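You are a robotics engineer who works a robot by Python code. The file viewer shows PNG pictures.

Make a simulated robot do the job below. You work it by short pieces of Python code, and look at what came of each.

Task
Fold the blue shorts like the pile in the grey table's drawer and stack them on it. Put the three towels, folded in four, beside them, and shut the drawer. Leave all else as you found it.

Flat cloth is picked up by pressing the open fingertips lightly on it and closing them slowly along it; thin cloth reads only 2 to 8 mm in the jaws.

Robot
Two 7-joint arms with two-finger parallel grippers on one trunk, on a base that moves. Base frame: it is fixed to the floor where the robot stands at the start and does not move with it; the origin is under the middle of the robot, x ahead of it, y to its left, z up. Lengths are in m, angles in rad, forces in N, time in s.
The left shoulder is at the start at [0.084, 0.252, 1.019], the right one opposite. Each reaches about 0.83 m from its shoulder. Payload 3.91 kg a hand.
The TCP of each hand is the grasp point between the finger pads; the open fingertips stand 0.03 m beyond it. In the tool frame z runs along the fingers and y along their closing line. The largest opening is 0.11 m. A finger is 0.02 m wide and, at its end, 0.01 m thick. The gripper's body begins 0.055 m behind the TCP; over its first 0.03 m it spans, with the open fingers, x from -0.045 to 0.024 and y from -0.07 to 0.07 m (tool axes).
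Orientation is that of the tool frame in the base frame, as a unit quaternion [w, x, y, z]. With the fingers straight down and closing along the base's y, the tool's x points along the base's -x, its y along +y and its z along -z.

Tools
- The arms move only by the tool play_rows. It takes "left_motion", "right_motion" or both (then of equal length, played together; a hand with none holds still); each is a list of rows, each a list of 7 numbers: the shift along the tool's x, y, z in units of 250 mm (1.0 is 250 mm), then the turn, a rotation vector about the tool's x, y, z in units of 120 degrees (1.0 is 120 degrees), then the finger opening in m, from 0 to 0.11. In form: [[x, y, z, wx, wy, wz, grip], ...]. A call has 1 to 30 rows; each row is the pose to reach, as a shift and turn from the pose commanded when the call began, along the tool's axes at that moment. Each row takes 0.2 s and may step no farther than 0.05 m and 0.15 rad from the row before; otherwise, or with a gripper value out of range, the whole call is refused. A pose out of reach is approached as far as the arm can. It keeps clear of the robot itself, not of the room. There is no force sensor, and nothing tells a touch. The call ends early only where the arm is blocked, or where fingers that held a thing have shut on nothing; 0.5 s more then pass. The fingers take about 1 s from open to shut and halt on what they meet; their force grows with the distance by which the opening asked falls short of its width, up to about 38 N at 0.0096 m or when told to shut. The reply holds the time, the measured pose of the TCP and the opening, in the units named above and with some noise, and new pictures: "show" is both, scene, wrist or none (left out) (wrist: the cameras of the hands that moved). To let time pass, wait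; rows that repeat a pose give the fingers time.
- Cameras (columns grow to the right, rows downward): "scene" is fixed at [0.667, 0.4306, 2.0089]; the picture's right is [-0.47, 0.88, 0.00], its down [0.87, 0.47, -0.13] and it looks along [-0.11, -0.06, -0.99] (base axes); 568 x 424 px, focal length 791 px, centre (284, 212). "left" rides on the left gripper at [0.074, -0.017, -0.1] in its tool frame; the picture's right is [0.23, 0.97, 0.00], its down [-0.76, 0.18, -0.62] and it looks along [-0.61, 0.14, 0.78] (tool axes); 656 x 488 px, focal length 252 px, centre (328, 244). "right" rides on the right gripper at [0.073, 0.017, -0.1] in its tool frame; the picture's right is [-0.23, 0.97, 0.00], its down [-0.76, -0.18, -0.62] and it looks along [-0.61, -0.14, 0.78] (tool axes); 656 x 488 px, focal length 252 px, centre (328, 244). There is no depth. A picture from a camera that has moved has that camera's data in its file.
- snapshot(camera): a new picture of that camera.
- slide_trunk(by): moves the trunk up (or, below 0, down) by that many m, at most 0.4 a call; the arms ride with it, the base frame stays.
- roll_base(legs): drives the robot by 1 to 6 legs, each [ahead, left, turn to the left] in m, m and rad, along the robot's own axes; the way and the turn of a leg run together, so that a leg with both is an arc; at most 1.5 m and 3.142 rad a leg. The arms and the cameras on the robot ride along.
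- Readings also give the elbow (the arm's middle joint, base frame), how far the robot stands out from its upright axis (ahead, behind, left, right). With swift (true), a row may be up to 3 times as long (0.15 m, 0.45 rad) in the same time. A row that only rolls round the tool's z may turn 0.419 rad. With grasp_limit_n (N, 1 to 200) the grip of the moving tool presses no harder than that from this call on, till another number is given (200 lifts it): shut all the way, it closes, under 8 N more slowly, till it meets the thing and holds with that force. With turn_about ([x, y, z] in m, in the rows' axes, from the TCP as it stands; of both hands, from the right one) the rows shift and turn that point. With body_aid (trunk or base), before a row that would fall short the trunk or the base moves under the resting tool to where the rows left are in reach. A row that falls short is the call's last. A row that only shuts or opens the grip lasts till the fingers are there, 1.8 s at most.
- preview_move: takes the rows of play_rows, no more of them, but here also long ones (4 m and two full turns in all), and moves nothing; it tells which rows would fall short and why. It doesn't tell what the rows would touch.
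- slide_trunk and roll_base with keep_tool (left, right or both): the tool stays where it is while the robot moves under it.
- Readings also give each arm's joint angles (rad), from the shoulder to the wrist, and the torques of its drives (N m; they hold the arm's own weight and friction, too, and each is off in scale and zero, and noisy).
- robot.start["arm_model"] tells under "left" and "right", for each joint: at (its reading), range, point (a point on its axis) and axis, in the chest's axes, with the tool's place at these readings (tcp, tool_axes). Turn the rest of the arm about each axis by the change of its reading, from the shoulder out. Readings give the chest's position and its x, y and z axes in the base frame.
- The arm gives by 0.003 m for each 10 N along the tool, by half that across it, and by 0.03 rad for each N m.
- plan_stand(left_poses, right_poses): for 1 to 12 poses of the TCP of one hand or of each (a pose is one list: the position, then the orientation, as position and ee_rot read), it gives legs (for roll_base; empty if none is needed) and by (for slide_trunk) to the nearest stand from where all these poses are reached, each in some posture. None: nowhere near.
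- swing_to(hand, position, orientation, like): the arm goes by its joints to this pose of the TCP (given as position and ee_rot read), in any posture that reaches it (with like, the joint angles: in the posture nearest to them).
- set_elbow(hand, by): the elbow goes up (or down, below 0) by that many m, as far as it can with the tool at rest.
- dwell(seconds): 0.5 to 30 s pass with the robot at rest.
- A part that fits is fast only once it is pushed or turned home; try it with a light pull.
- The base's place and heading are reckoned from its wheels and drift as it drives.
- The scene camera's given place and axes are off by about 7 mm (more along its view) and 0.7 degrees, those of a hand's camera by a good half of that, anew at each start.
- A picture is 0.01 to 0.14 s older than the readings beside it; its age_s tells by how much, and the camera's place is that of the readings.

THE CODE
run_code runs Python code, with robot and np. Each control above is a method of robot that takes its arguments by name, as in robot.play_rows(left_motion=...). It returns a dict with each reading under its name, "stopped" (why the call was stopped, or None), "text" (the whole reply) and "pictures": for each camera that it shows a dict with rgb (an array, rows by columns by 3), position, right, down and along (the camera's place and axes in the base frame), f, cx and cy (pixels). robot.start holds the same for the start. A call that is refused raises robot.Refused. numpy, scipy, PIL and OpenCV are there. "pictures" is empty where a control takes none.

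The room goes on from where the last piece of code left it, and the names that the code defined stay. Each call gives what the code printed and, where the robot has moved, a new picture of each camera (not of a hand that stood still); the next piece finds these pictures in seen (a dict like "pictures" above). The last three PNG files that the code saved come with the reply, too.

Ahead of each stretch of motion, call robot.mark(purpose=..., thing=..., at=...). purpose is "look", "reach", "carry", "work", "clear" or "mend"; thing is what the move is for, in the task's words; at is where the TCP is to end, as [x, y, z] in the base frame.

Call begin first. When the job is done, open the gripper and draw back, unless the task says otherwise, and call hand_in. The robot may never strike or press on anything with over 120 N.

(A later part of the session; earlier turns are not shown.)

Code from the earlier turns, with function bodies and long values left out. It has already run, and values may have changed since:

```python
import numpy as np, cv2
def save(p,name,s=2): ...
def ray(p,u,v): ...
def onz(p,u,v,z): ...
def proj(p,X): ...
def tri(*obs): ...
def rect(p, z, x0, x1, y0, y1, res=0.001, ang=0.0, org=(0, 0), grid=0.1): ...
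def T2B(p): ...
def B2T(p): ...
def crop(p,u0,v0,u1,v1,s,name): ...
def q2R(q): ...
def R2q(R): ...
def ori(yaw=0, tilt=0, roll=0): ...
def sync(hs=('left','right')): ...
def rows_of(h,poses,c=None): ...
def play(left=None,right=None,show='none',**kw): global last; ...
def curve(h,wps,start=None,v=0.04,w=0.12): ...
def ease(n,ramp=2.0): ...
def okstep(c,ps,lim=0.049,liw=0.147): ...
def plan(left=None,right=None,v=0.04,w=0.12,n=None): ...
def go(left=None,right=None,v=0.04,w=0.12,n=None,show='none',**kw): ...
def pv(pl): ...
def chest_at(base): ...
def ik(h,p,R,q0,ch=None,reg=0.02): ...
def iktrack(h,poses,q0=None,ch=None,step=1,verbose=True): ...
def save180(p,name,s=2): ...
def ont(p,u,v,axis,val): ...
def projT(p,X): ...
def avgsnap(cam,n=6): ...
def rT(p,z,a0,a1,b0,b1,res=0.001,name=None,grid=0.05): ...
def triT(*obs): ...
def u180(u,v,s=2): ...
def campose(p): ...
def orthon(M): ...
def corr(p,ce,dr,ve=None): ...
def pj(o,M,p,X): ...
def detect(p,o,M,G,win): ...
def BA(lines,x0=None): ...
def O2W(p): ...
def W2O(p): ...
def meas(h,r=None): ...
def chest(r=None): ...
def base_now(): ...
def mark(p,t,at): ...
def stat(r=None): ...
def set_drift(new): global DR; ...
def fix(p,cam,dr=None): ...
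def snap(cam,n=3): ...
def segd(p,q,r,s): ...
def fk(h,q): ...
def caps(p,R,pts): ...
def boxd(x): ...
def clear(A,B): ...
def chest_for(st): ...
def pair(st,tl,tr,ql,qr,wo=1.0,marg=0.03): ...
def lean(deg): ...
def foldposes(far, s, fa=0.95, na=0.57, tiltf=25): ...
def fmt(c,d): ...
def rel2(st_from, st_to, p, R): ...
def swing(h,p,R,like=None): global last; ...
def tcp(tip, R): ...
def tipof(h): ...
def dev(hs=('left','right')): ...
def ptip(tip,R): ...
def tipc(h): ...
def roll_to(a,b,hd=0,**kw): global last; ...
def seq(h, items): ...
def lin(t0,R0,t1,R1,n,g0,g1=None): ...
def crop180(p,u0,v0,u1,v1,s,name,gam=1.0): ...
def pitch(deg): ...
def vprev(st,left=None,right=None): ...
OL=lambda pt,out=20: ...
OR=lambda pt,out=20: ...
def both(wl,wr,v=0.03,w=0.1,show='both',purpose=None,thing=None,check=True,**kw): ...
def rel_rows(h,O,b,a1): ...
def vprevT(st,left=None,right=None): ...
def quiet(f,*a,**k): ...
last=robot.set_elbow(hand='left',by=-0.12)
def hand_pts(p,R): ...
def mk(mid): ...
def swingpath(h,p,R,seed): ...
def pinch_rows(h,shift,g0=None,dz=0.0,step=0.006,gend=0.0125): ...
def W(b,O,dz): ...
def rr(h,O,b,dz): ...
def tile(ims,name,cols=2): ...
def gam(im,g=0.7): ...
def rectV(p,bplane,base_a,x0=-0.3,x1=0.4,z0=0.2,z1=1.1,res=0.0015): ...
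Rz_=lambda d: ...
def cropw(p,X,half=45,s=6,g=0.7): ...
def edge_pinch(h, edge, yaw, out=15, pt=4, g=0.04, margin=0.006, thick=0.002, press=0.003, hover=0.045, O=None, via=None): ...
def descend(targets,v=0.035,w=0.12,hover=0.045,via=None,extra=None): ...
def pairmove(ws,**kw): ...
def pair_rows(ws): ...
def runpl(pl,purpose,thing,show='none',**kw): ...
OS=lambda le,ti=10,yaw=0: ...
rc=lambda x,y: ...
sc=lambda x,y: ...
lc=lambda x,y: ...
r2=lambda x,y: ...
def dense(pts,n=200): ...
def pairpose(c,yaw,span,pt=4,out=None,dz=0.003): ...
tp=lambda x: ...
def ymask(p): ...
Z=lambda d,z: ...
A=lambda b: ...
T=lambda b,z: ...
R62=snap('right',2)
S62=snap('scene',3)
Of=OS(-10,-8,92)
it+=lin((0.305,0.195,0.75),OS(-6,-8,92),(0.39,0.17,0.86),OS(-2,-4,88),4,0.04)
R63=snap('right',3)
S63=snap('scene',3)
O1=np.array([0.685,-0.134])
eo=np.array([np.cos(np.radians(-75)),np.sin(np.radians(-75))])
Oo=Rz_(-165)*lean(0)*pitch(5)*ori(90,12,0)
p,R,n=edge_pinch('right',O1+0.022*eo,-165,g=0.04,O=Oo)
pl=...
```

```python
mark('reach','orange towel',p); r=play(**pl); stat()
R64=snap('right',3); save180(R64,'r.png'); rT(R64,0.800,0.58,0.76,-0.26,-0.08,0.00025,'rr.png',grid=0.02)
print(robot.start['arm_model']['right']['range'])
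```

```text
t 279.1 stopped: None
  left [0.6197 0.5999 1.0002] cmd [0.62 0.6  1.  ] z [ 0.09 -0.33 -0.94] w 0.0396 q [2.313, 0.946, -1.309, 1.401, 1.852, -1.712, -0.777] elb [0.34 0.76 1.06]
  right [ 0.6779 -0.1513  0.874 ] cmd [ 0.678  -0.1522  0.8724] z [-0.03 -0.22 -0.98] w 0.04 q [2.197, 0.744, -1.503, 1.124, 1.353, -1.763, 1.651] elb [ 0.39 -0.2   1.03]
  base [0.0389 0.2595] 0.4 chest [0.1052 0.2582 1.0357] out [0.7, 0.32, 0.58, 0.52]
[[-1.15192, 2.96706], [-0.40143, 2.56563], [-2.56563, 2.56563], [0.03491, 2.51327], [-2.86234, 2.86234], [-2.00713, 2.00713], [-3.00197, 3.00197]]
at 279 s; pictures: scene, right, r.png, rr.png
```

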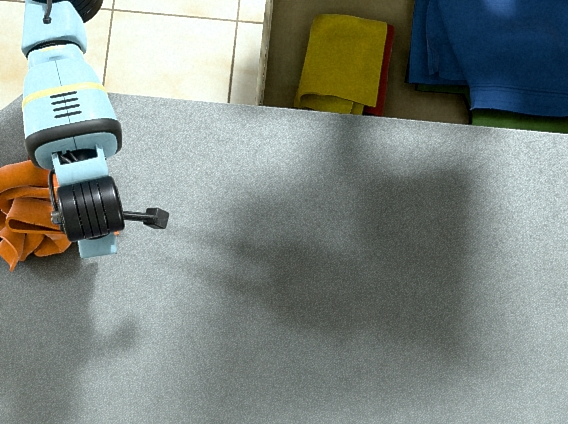

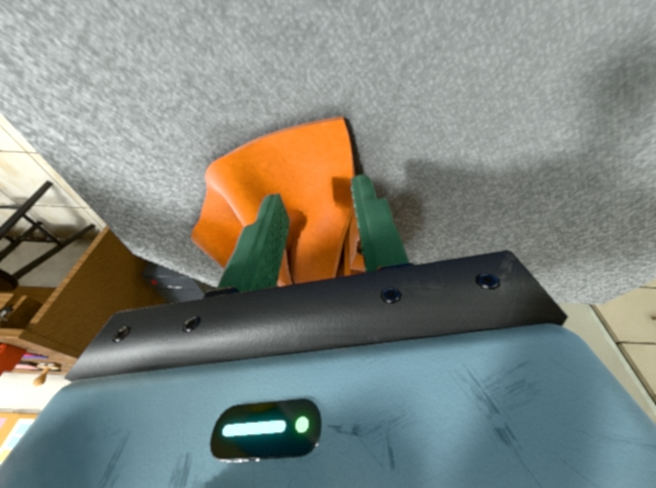

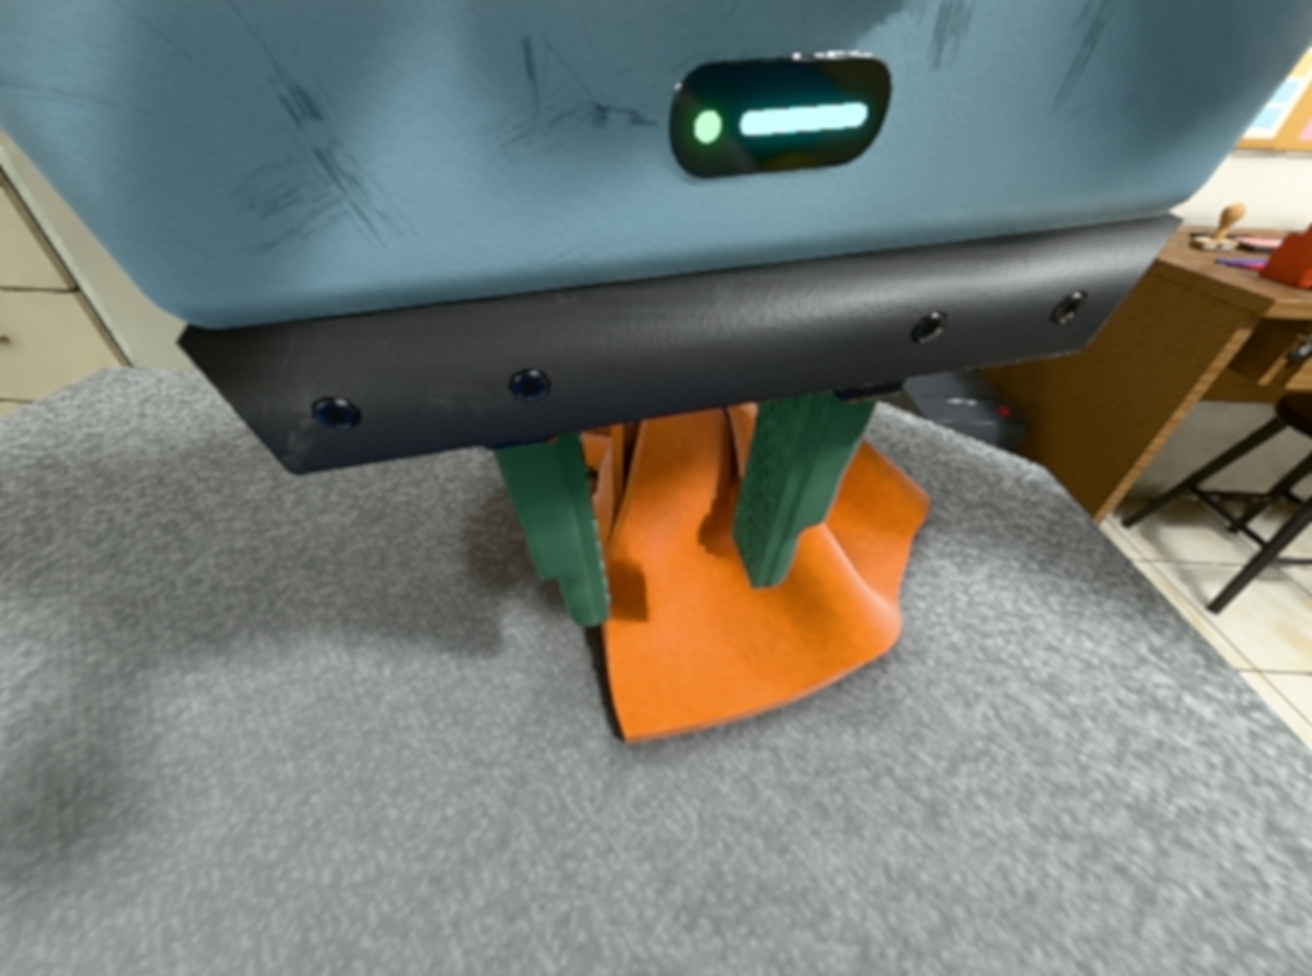

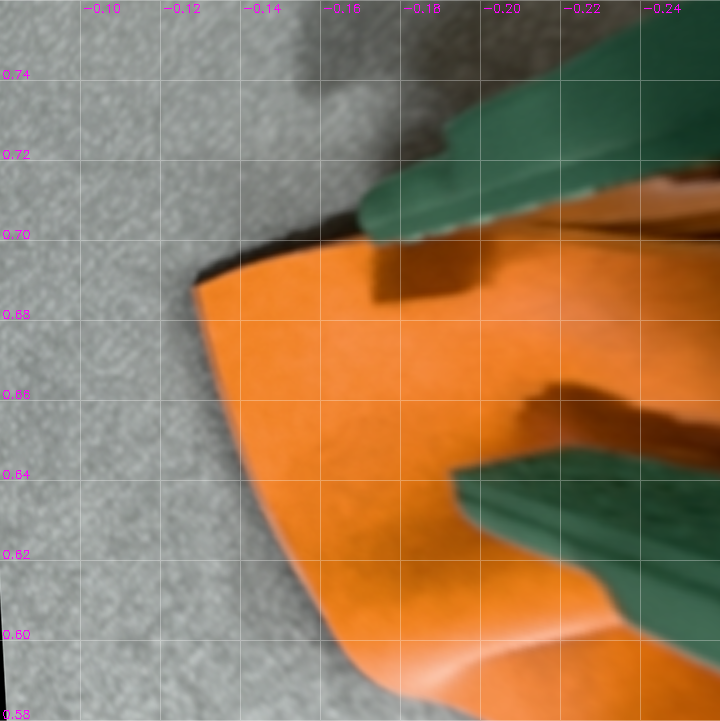

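```python
p,R,n=edge_pinch('right',(0.695,-0.147),-165,g=0.04,margin=0.007,O=Oo)
rows=[(p+[0,0,z],R,0.04) for z in (0.028,0.014,0.007,0.002,0)]
r=runpl({'right':rows},'reach','orange towel'); dev(('right',))
r=play(right=pinch_rows('right',n*0.009)); dev(('right',))
R65=snap('right',2); save180(R65,'r.png')
```

```text
5 rows: every row is in reach
right tip [ 0.6829 -0.1499  0.8   ] dev mm [0.4 0.4 3.5] rot [ 0.003 -0.002  0.004] w 0.04 tq [15.85, 0.76, 6.78, 0.35, -0.17, 0.12, -0.1]
right tip [ 0.6745 -0.1514  0.8004] dev mm [0.5 1.3 3.9] rot [ 0.    -0.008 -0.   ] w 0.0041 tq [15.32, 0.11, 6.91, 0.08, 0.11, -0.24, -0.05]
at 282 s; pictures: scene, right, r.png
```

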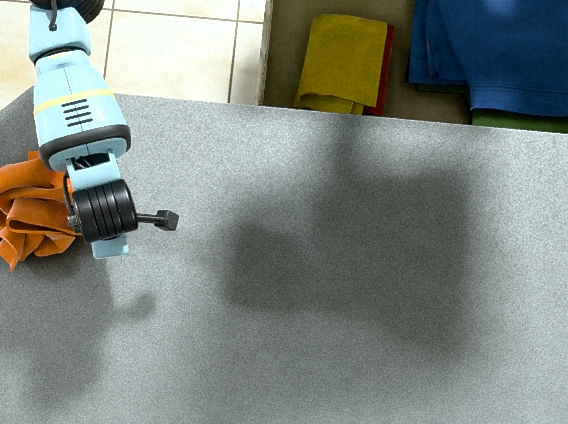

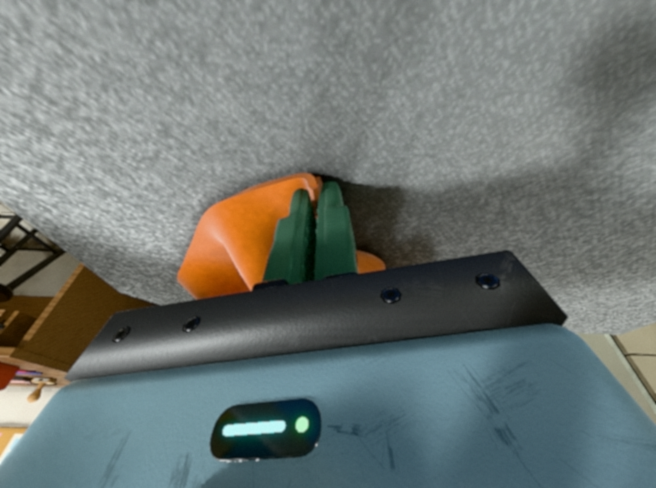

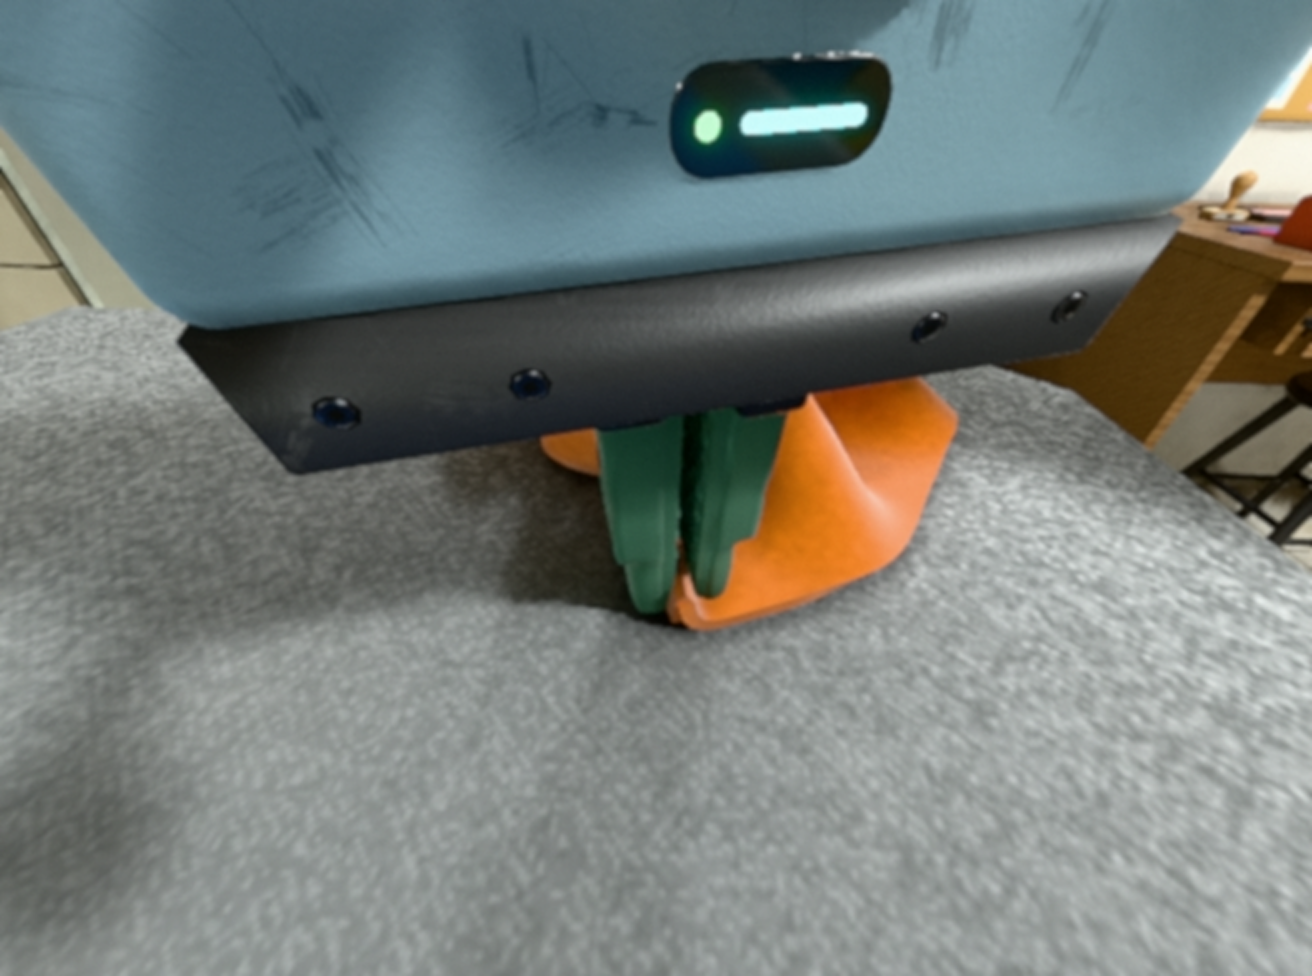

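```python
r=both([((0.61,0.47,0.99),ori(-80,45,0),0.04),((0.61,0.34,1.02),ori(-86,68,0),0.04)],[((0.675,-0.115,0.89),ori(-55,12,0)),((0.675,-0.03,1.05),pitch(8)*ori(15,12,0)),((0.67,0.13,1.19),OR(15,15))],v=0.035,w=0.13,purpose='carry',thing='orange towel',show='none')
stat()
```

```text
24 rows: every row is in reach
t 287.1 stopped: None
  left [0.6082 0.3676 1.0316] cmd [0.6081 0.3677 1.0312] z [ 0.06 -0.92 -0.38] w 0.0396 q [1.986, 0.78, -1.066, 1.63, 2.236, -1.033, -0.782] elb [0.37 0.73 0.99]
  right [0.6615 0.1233 1.2198] cmd [0.6625 0.1222 1.218 ] z [ 0.25  0.26 -0.93] w 0.0041 q [2.697, 0.218, -1.208, 0.723, 1.667, -1.897, -0.955] elb [ 0.4  -0.04  1.2 ]
  base [0.0389 0.2595] 0.4 chest [0.1052 0.258  1.0365] out [0.66, 0.32, 0.55, 0.38]
at 287 s; pictures: scene, right, left
```

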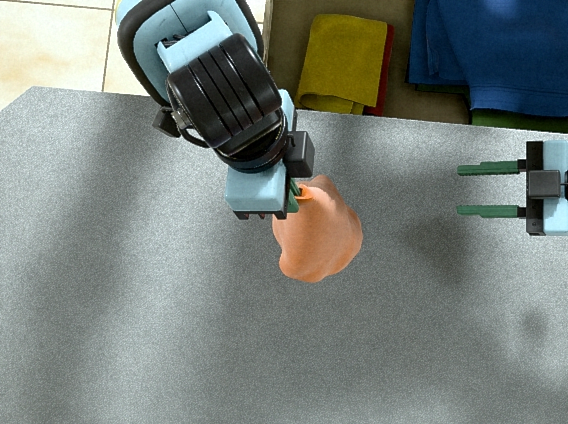

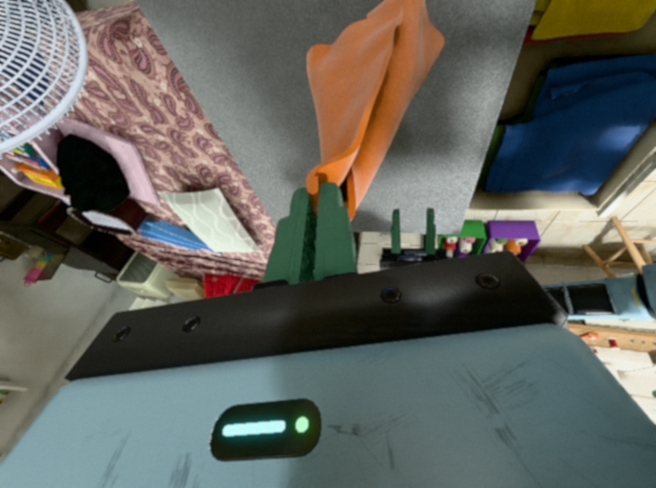

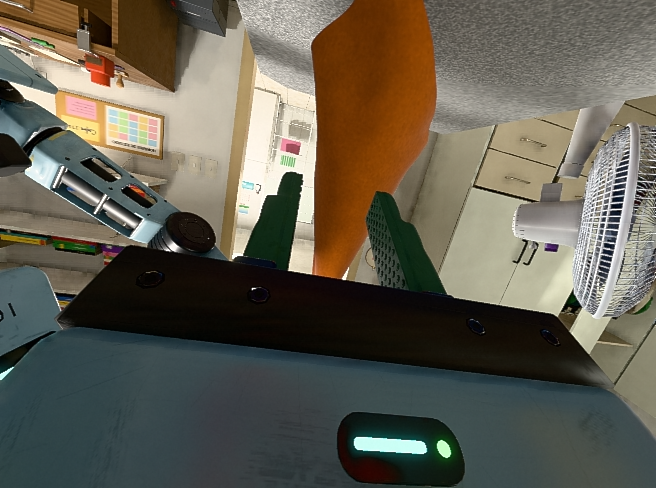

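```python
L66=snap('left',3); R66=snap('right',3); S66=snap('scene',3)
save180(L66,'l.png'); crop(R66,200,0,440,220,4,'r.png'); crop(S66,220,130,420,290,6,'s.png')
```

```text
at 292 s; pictures: l.png, r.png, s.png
```

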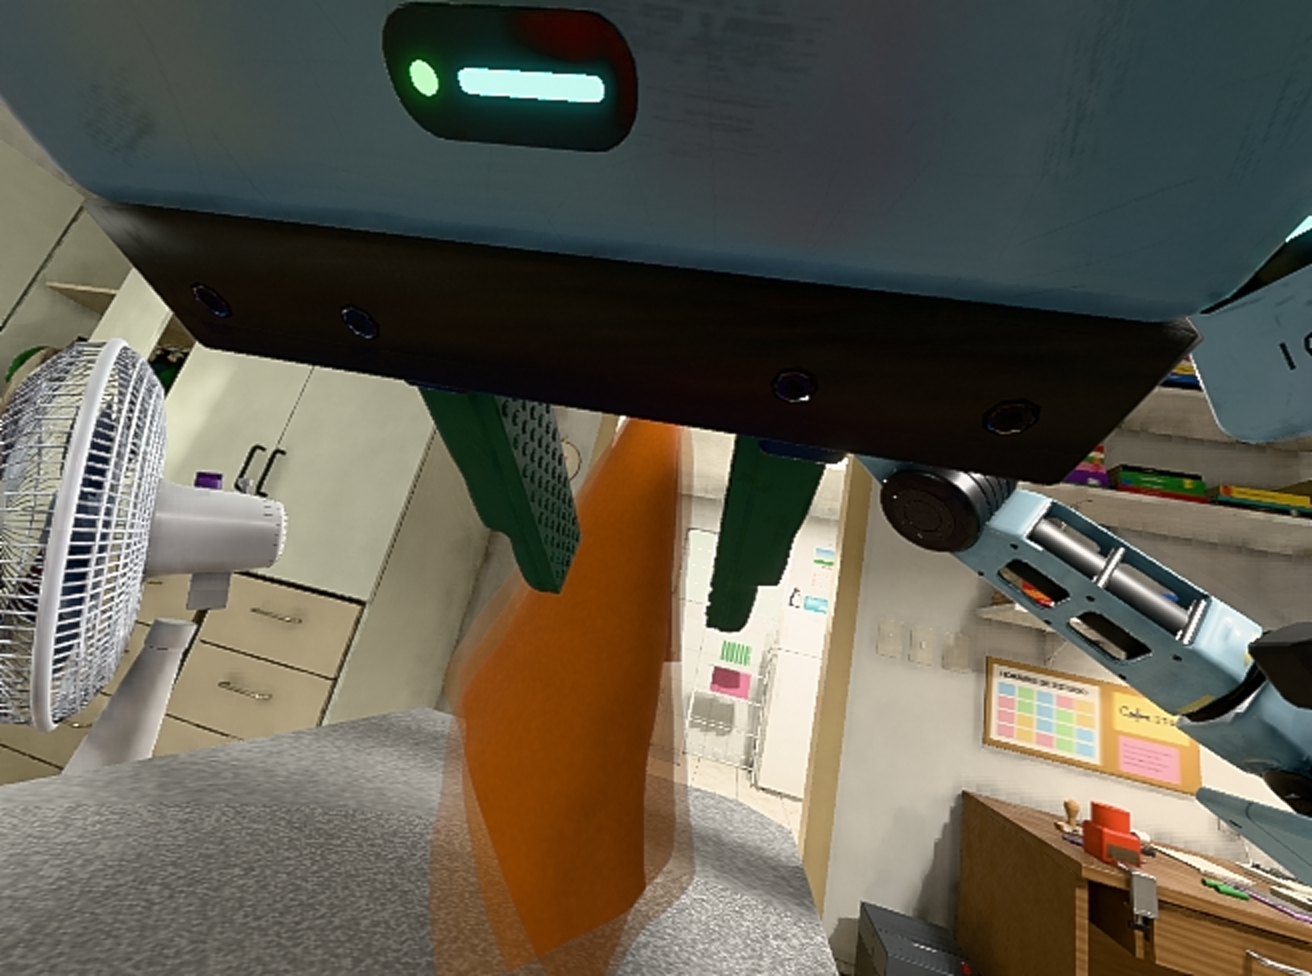

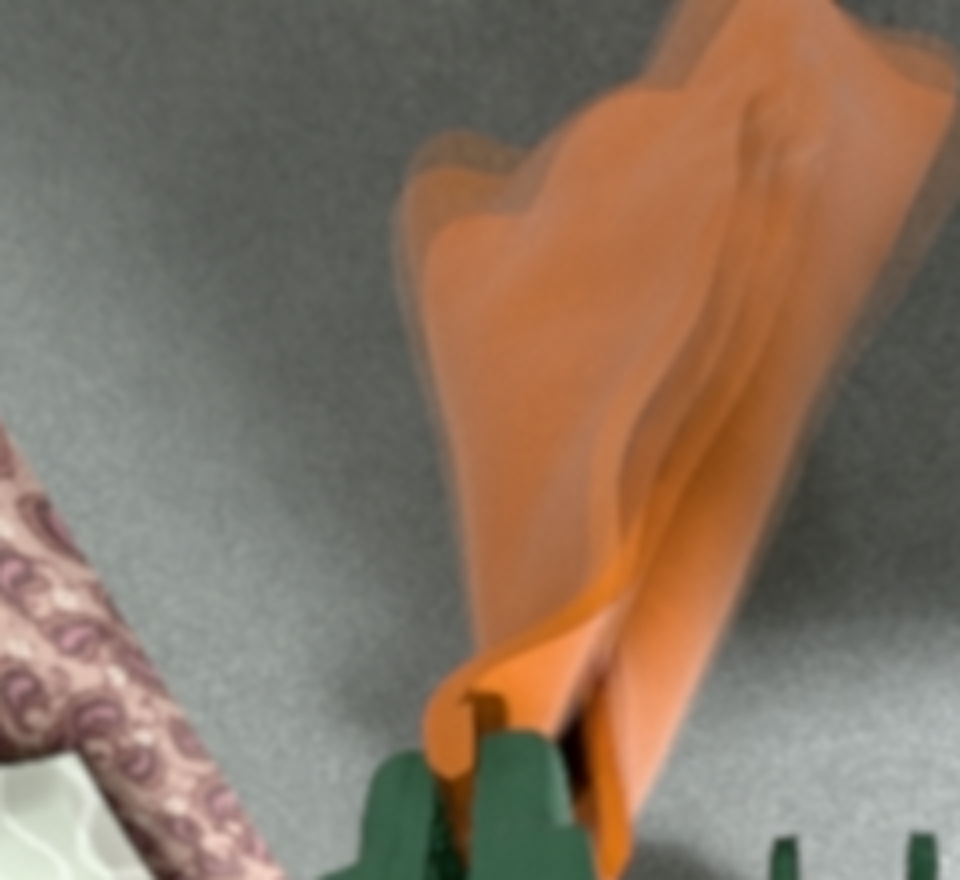

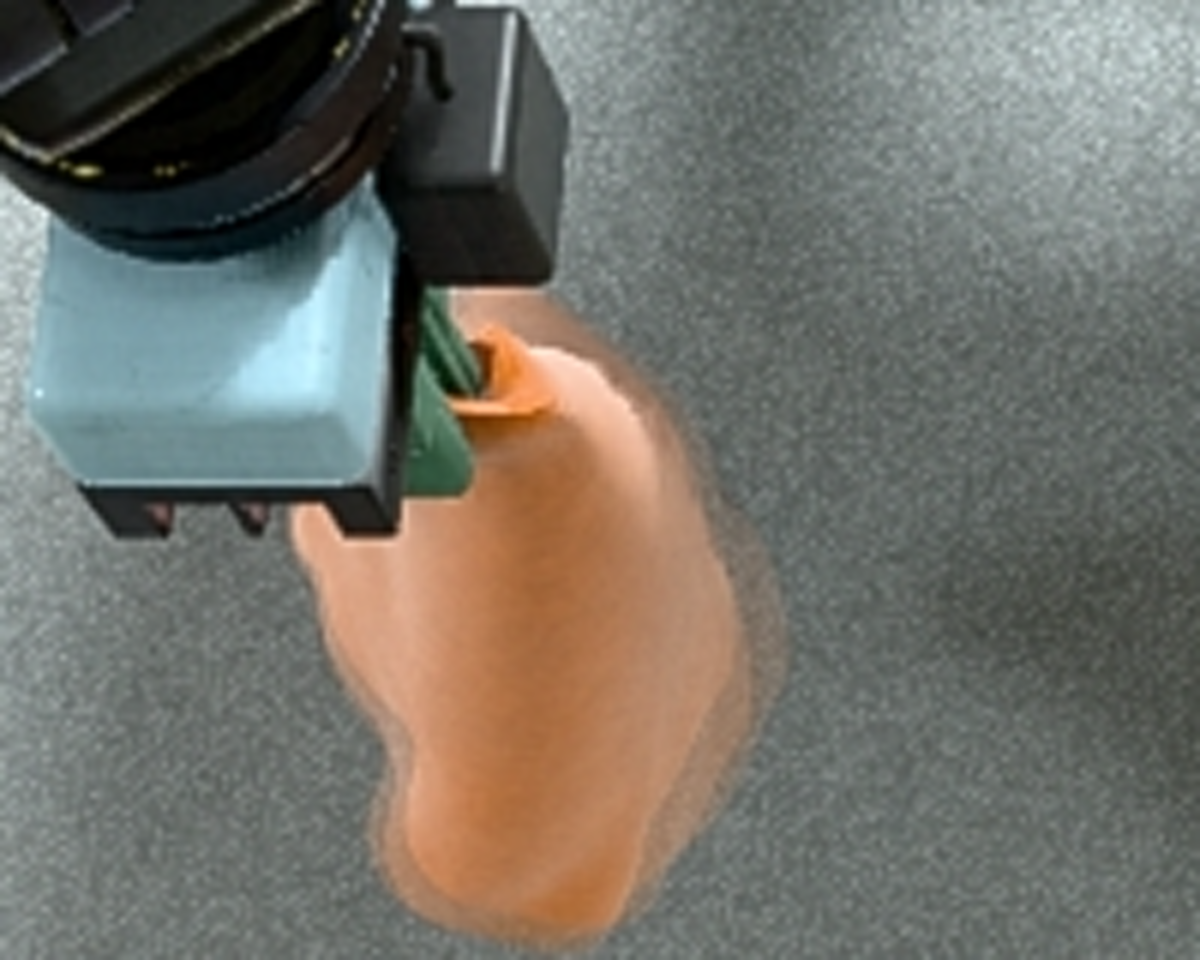

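```python
import time; time.sleep(3)
L67=snap('left',1); R67=snap('right',1); S67=snap('scene',1); R68=snap('right',1); 
save180(L67,'l.png'); tile([cv2.resize(x['rgb'][0:230,280:460],None,fx=4,fy=4,interpolation=cv2.INTER_CUBIC) for x in (R67,R68)],'r.png'); crop(S67,220,130,420,290,6,'s.png')
```

```text
at 295 s; pictures: l.png, r.png, s.png
```

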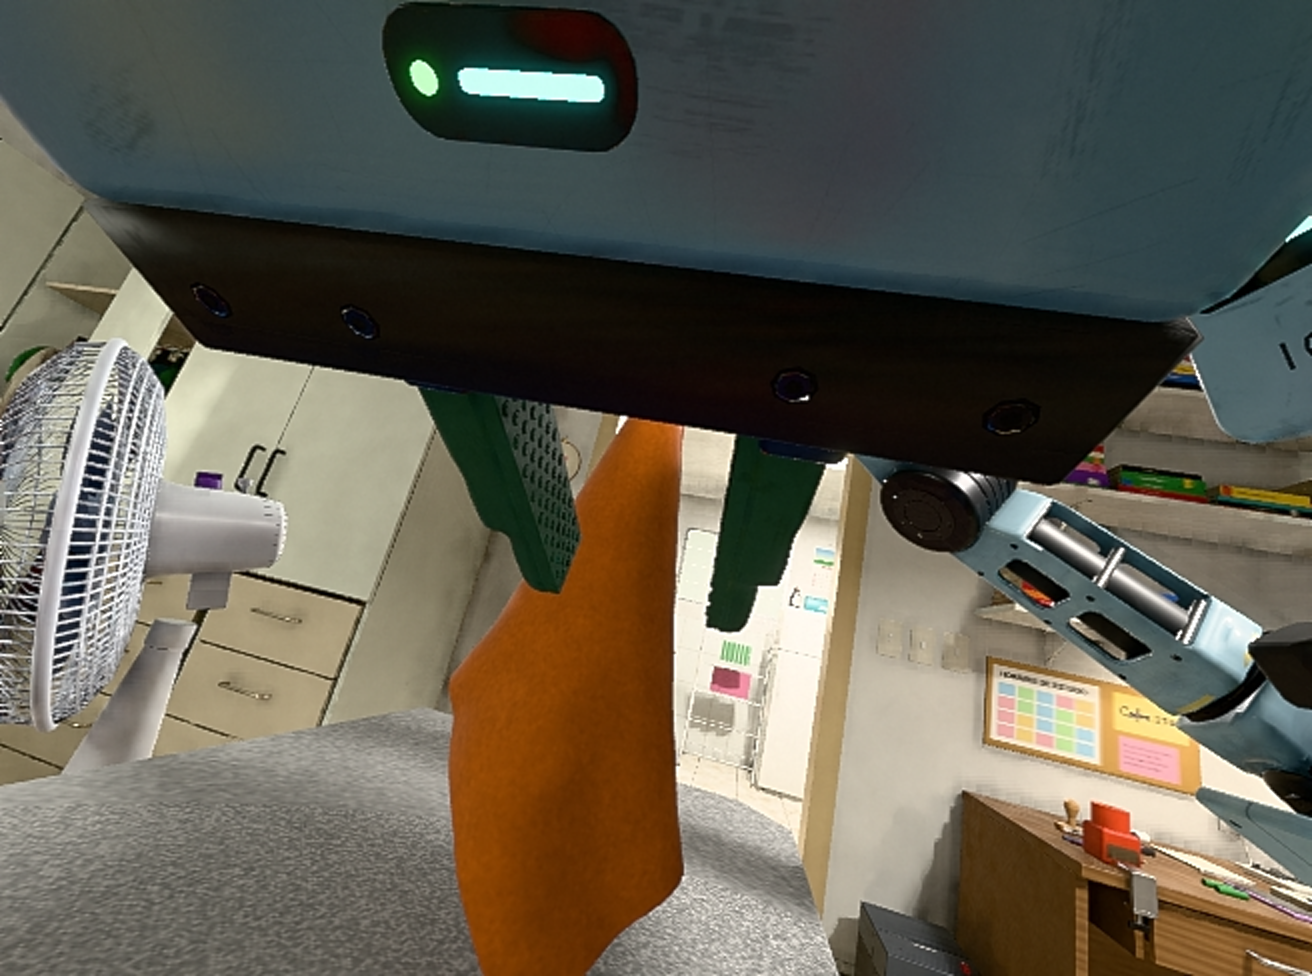

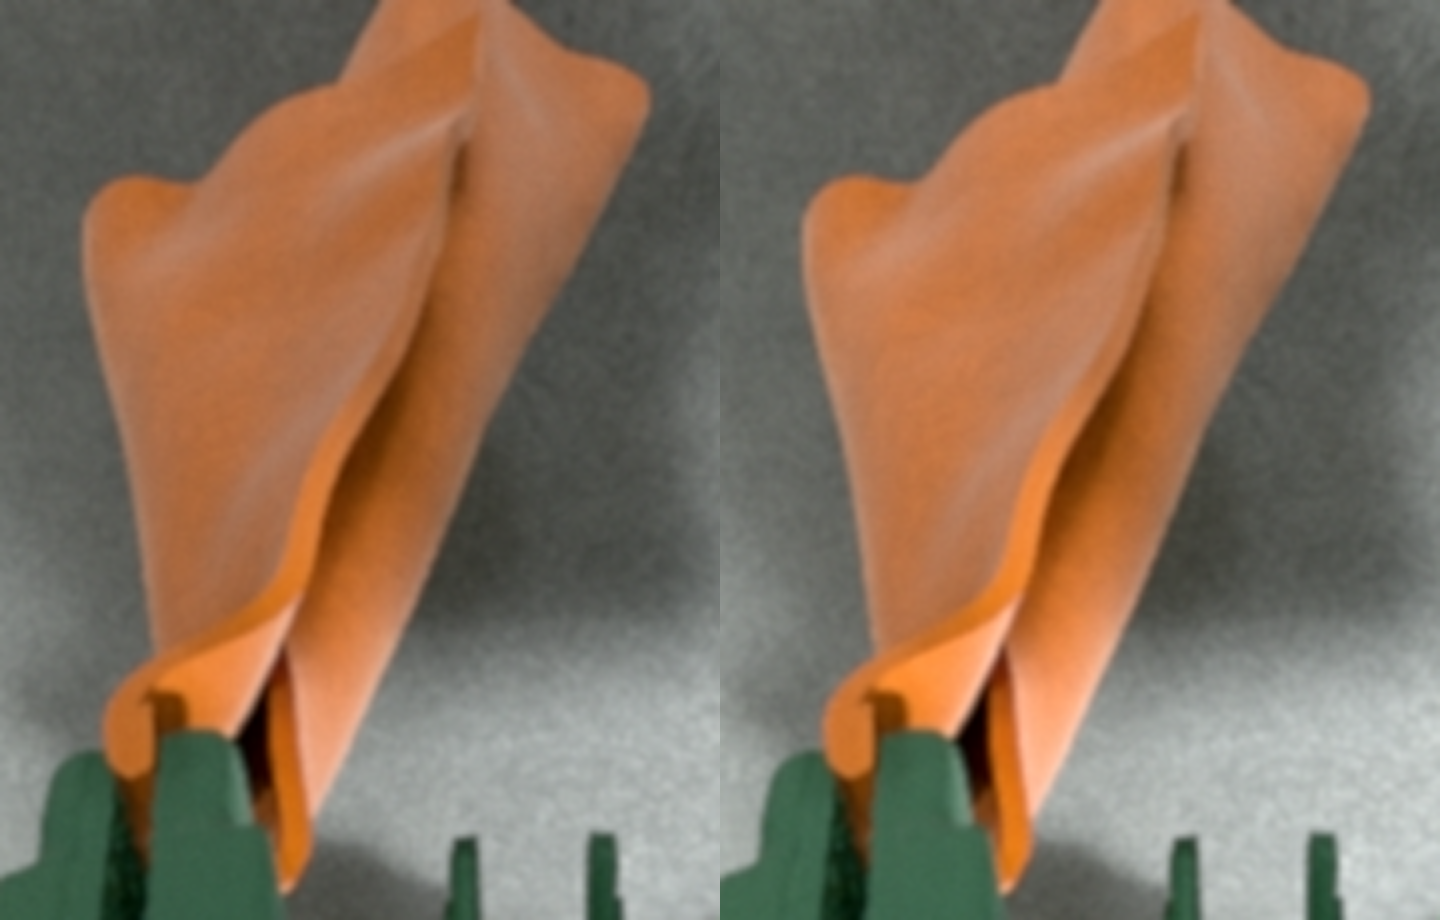

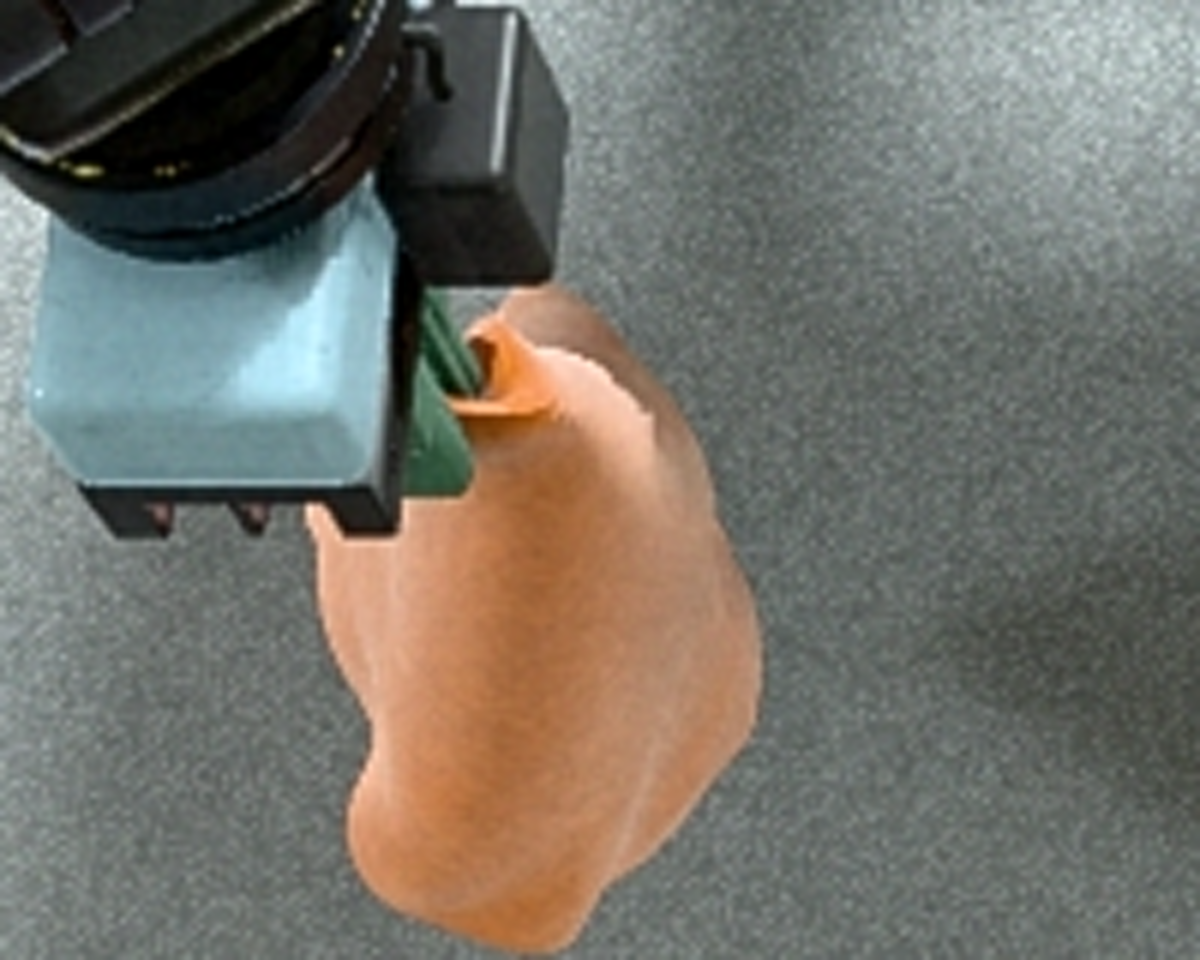

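```python
L69=snap('left',3); R69=snap('right',3); S69=snap('scene',3)
rr=lambda x,y:(280+x/4,y/4)
sc2=lambda x,y:(220+x/6,130+y/6)
print('near kink',triT((L69,*r2(683,878)),(R69,*rr(648,100))), triT((L69,*r2(683,878)),(S69,*sc2(530,285))))
print('far kink',triT((L69,*r2(450,690)),(S69,*sc2(545,950))))
print('right far lobe',triT((R69,*rr(100,195)),(S69,*sc2(355,830))))
for z in (0.94,0.96,0.98): print('short corner',ont(R69,*rr(480,10),2,z))
for z in (0.84,0.87,0.9): print('hem',ont(R69,*rr(560,45),2,z),ont(R69,*rr(515,0),2,z),ont(R69,*rr(380,0),2,z))
for b in (0.14,0.17,0.2): print('L hem',ont(L69,*r2(615,935),1,b),ont(L69,*r2(585,975),1,b),ont(L69,*r2(482,975),1,b))
crop(R69,290,0,460,120,7,'r.png')
```

```text
near kink (array([0.583 , 0.1509, 0.8714]), [0.0017, 0.0017]) (array([0.5842, 0.1497, 0.8709]), [0.0005, 0.0005])
far kink (array([0.7466, 0.1656, 0.9355]), [0.0003, 0.0003])
right far lobe (array([0.7267, 0.119 , 0.9766]), [0.0024, 0.0024])
short corner [0.6304 0.1052 0.94  ]
short corner [0.6298 0.1007 0.96  ]
short corner [0.6293 0.0962 0.98  ]
hem [0.6077 0.1409 0.84  ] [0.6224 0.1272 0.84  ] [0.6649 0.1196 0.84  ]
hem [0.6086 0.1333 0.87  ] [0.6222 0.1205 0.87  ] [0.6619 0.1134 0.87  ]
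hem [0.6094 0.1257 0.9   ] [0.6221 0.1138 0.9   ] [0.659  0.1072 0.9   ]
L hem [0.6172 0.14   0.8293] [0.6296 0.14   0.8064] [0.6888 0.14   0.7885]
L hem [0.6138 0.17   0.8444] [0.625  0.17   0.8235] [0.6791 0.17   0.8072]
L hem [0.6103 0.2    0.8595] [0.6205 0.2    0.8406] [0.6694 0.2    0.8258]
at 295 s; pictures: r.png
```

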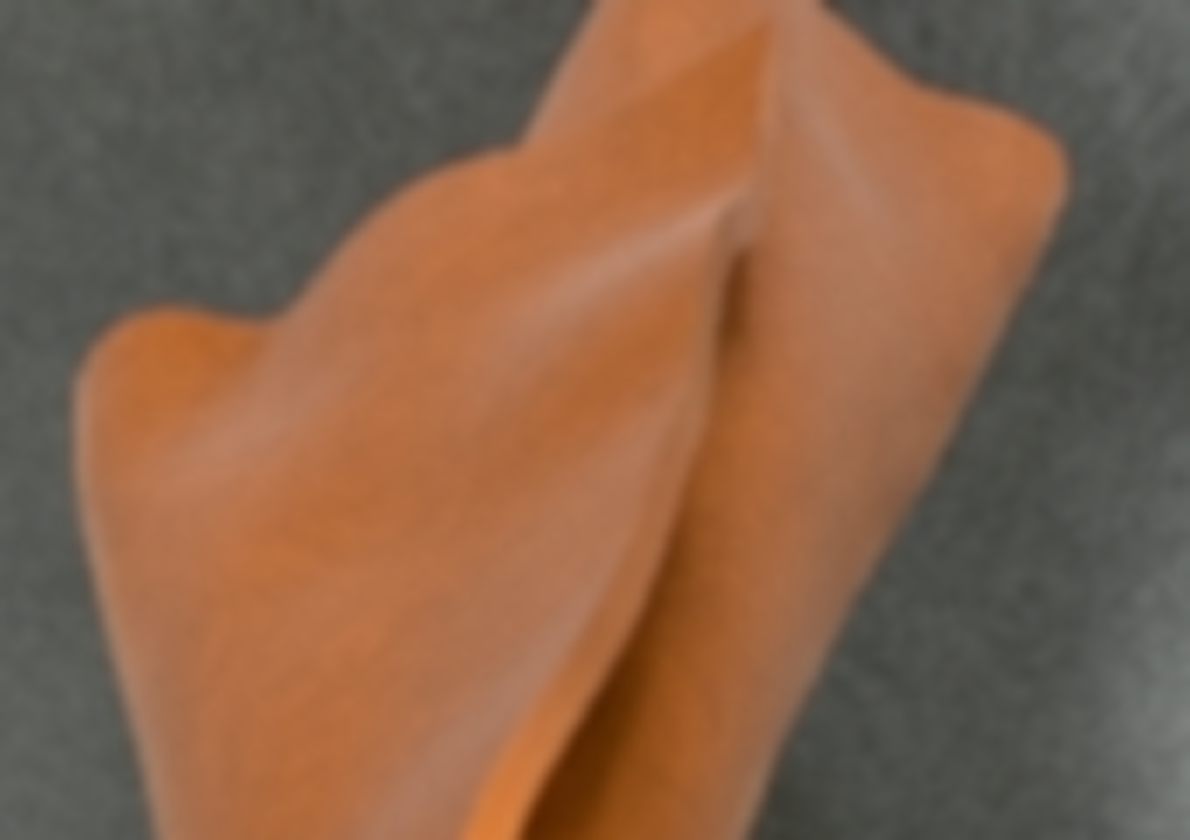

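```python
ORb=lambda pt,le: pitch(pt)*ori(-90,-le,0)
print(ORb(0,55).as_matrix().round(2))
ws=[((0.67,0.14,1.19),pitch(18)*ori(45,12,0)),((0.67,0.14,1.19),pitch(20)*ori(0,0,0)),((0.67,0.13,1.18),pitch(20)*ori(-45,-25,0)),((0.67,0.12,1.17),ORb(20,55)),((0.73,0.12,1.148),ORb(24,55)),((0.63,0.12,1.05),ORb(20,55)),((0.465,0.12,0.955),ORb(10,55)),((0.528,0.12,0.938),ORb(0,52)),((0.60,0.12,0.878),ORb(-8,50)),((0.662,0.12,0.822),ORb(-14,45)),((0.722,0.12,0.812),ORb(6,45))]
r=robot.preview_move(right_motion=rows_of('right',[(ptip(t,R),R,0.0) for t,R in ws])); print(r['text'])
```

```text
[[ 0.    1.   -0.  ]
 [ 0.57  0.    0.82]
 [ 0.82 -0.   -0.57]]
right hand would fall short: row 3, 4, 7, 8, 9, 10, 11 (row 3: joint 6 at its end (1 is at the shoulder); short by 0.011 m and 0.401 rad; another posture of the arm reaches the last pose; with body_aid the robot looks for a place from which the rows are in reach)
at 295 s; pictures: scene
```

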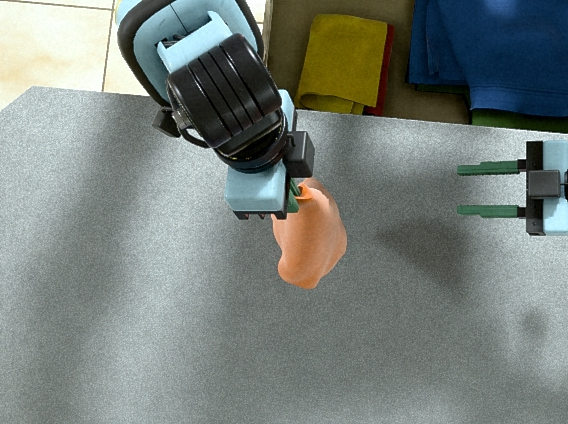

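```python
OY=lambda pt,le,yaw: pitch(pt)*lean(le)*ori(yaw,0,0)
print((OY(15,15,90)*OR(15,15).inv()).magnitude(), (OY(15,55,-90)*ORb(15,55).inv()).magnitude())
ws=[((0.67,0.13,1.19),OY(18,15,45)),((0.67,0.13,1.19),OY(20,15,0)),((0.67,0.13,1.18),OY(20,35,-45)),((0.67,0.12,1.17),OY(20,55,-90)),((0.73,0.12,1.148),ORb(24,55)),((0.63,0.12,1.05),ORb(20,55)),((0.465,0.12,0.955),ORb(10,55)),((0.528,0.12,0.938),ORb(0,52)),((0.60,0.12,0.878),ORb(-8,50)),((0.662,0.12,0.822),ORb(-14,45)),((0.722,0.12,0.812),ORb(6,45))]
q=np.array(last[[k for k in last if k.startswith('right') and 'angle' in k][0]])
for t,R in ws:
    q,ep,er,el=ik('right',ptip(t,R),R,q); print(t,q.round(2),round(ep,4),round(er,3),el.round(2))
r=robot.preview_move(right_motion=rows_of('right',[(ptip(t,R),R,0.0) for t,R in ws])); print(r['text'])
```

```text
7.717872292755409e-17 3.2368285245694693e-16
(0.67, 0.13, 1.19) [ 2.69  0.27 -1.22  0.84  1.67 -1.85 -0.13] 0.0 0.0 [ 0.4  -0.05  1.2 ]
(0.67, 0.13, 1.19) [ 2.68  0.3  -1.23  0.9   1.67 -1.81  0.68] 0.0 0.0 [ 0.4  -0.06  1.19]
(0.67, 0.13, 1.18) [ 2.55  0.47 -1.13  1.05  1.87 -1.62  1.45] 0.0 0.0 [ 0.41 -0.12  1.15]
(0.67, 0.12, 1.17) [ 2.4   0.61 -1.07  1.13  2.12 -1.43  2.11] 0.0 0.0 [ 0.4  -0.16  1.1 ]
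(0.73, 0.12, 1.148) [ 2.39  0.48 -1.09  0.85  2.09 -1.43  1.88] 0.0 0.0 [ 0.42 -0.12  1.11]
(0.63, 0.12, 1.05) [ 2.15  0.85 -1.11  1.59  2.11 -1.17  2.15] 0.0 0.0 [ 0.36 -0.23  1.03]
(0.465, 0.12, 0.955) [ 1.99  1.24 -1.18  2.25  2.12 -0.91  2.38] 0.0 0.0 [ 0.26 -0.3   1.01]
(0.528, 0.12, 0.938) [ 2.02  1.04 -1.23  1.94  2.17 -1.09  2.37] 0.0 0.0 [ 0.31 -0.27  1.01]
(0.6, 0.12, 0.878) [ 1.97  0.83 -1.29  1.55  2.19 -1.23  2.24] 0.0 0.0 [ 0.37 -0.22  0.98]
(0.662, 0.12, 0.822) [ 1.97  0.58 -1.35  1.07  2.17 -1.41  2.09] 0.0 0.0 [ 0.41 -0.15  0.97]
(0.722, 0.12, 0.812) [ 1.96  0.55 -1.33  1.02  2.05 -1.2   1.84] 0.0 0.0 [ 0.42 -0.14  0.97]
right hand would fall short: row 7, 8, 9, 10, 11 (row 7: joint 7 at its end (1 is at the shoulder); short by 0.018 m and 0.593 rad; another posture of the arm reaches the last pose; with body_aid the robot looks for a place from which the rows are in reach)
at 295 s; pictures: scene
```

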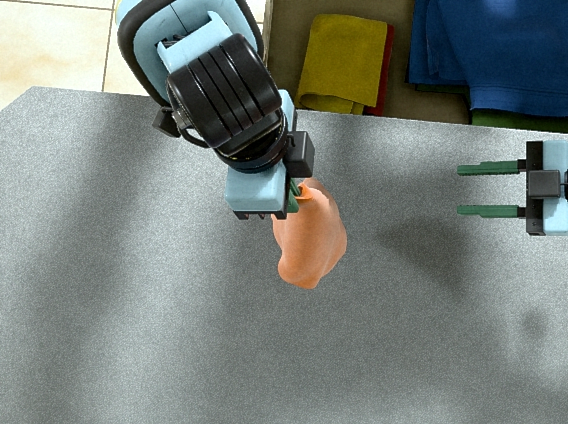

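```python
r=both([((0.612,0.285,1.055),ori(-85,76,0),0.04)],[((0.67,0.13,1.19),OY(18,15,45)),((0.67,0.13,1.168),OY(20,15,8))],v=0.03,w=0.1,purpose='work',thing='orange towel',show='none')
stat(); time.sleep(3)
```

```text
16 rows: every row is in reach
t 298.3 stopped: None
  left [0.6097 0.314  1.0628] cmd [0.6095 0.314  1.0623] z [ 0.09 -0.97 -0.24] w 0.0396 q [1.99, 0.682, -1.052, 1.646, 2.225, -0.867, -0.724] elb [0.39 0.7  0.99]
  right [0.6594 0.1234 1.1968] cmd [0.6601 0.1222 1.1952] z [ 0.33  0.26 -0.91] w 0.0041 q [2.648, 0.346, -1.243, 1.005, 1.679, -1.782, 0.583] elb [ 0.4  -0.08  1.18]
  base [0.0389 0.2595] 0.4 chest [0.1053 0.2582 1.0362] out [0.64, 0.32, 0.52, 0.42]
at 298 s; pictures: scene, right, left
```

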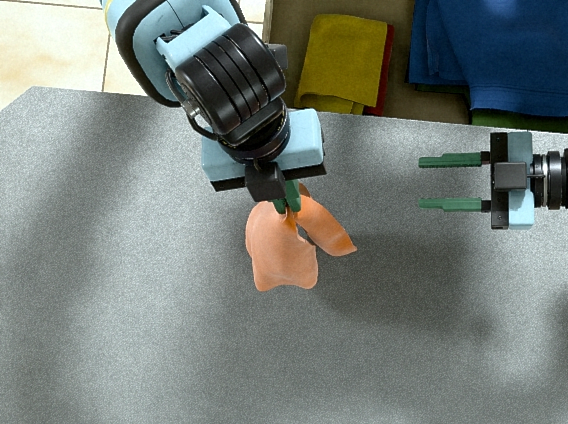

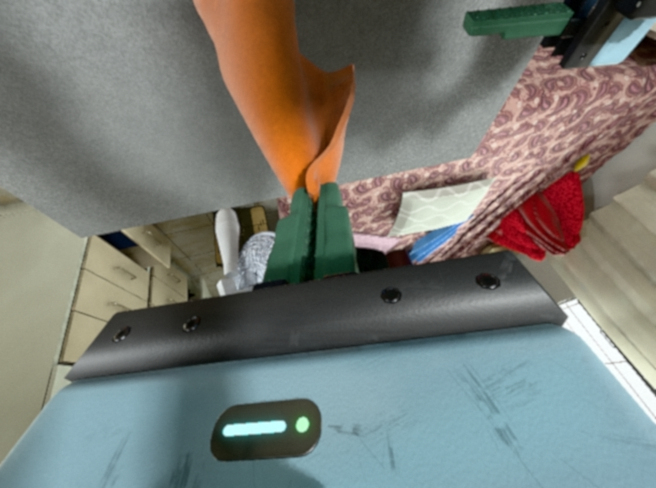

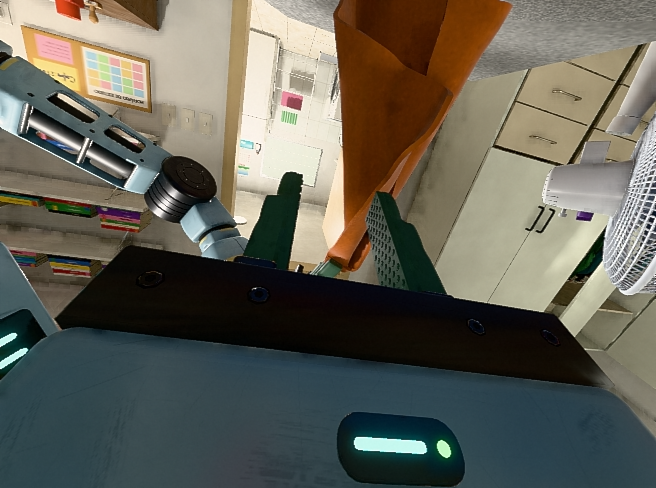

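```python
L70=snap('left',2); R70=snap('right',2); S70=snap('scene',2)
save180(L70,'l.png'); crop(R70,200,0,440,220,4,'r.png'); crop(S70,240,130,440,290,6,'s.png')
```

```text
at 302 s; pictures: l.png, r.png, s.png
```

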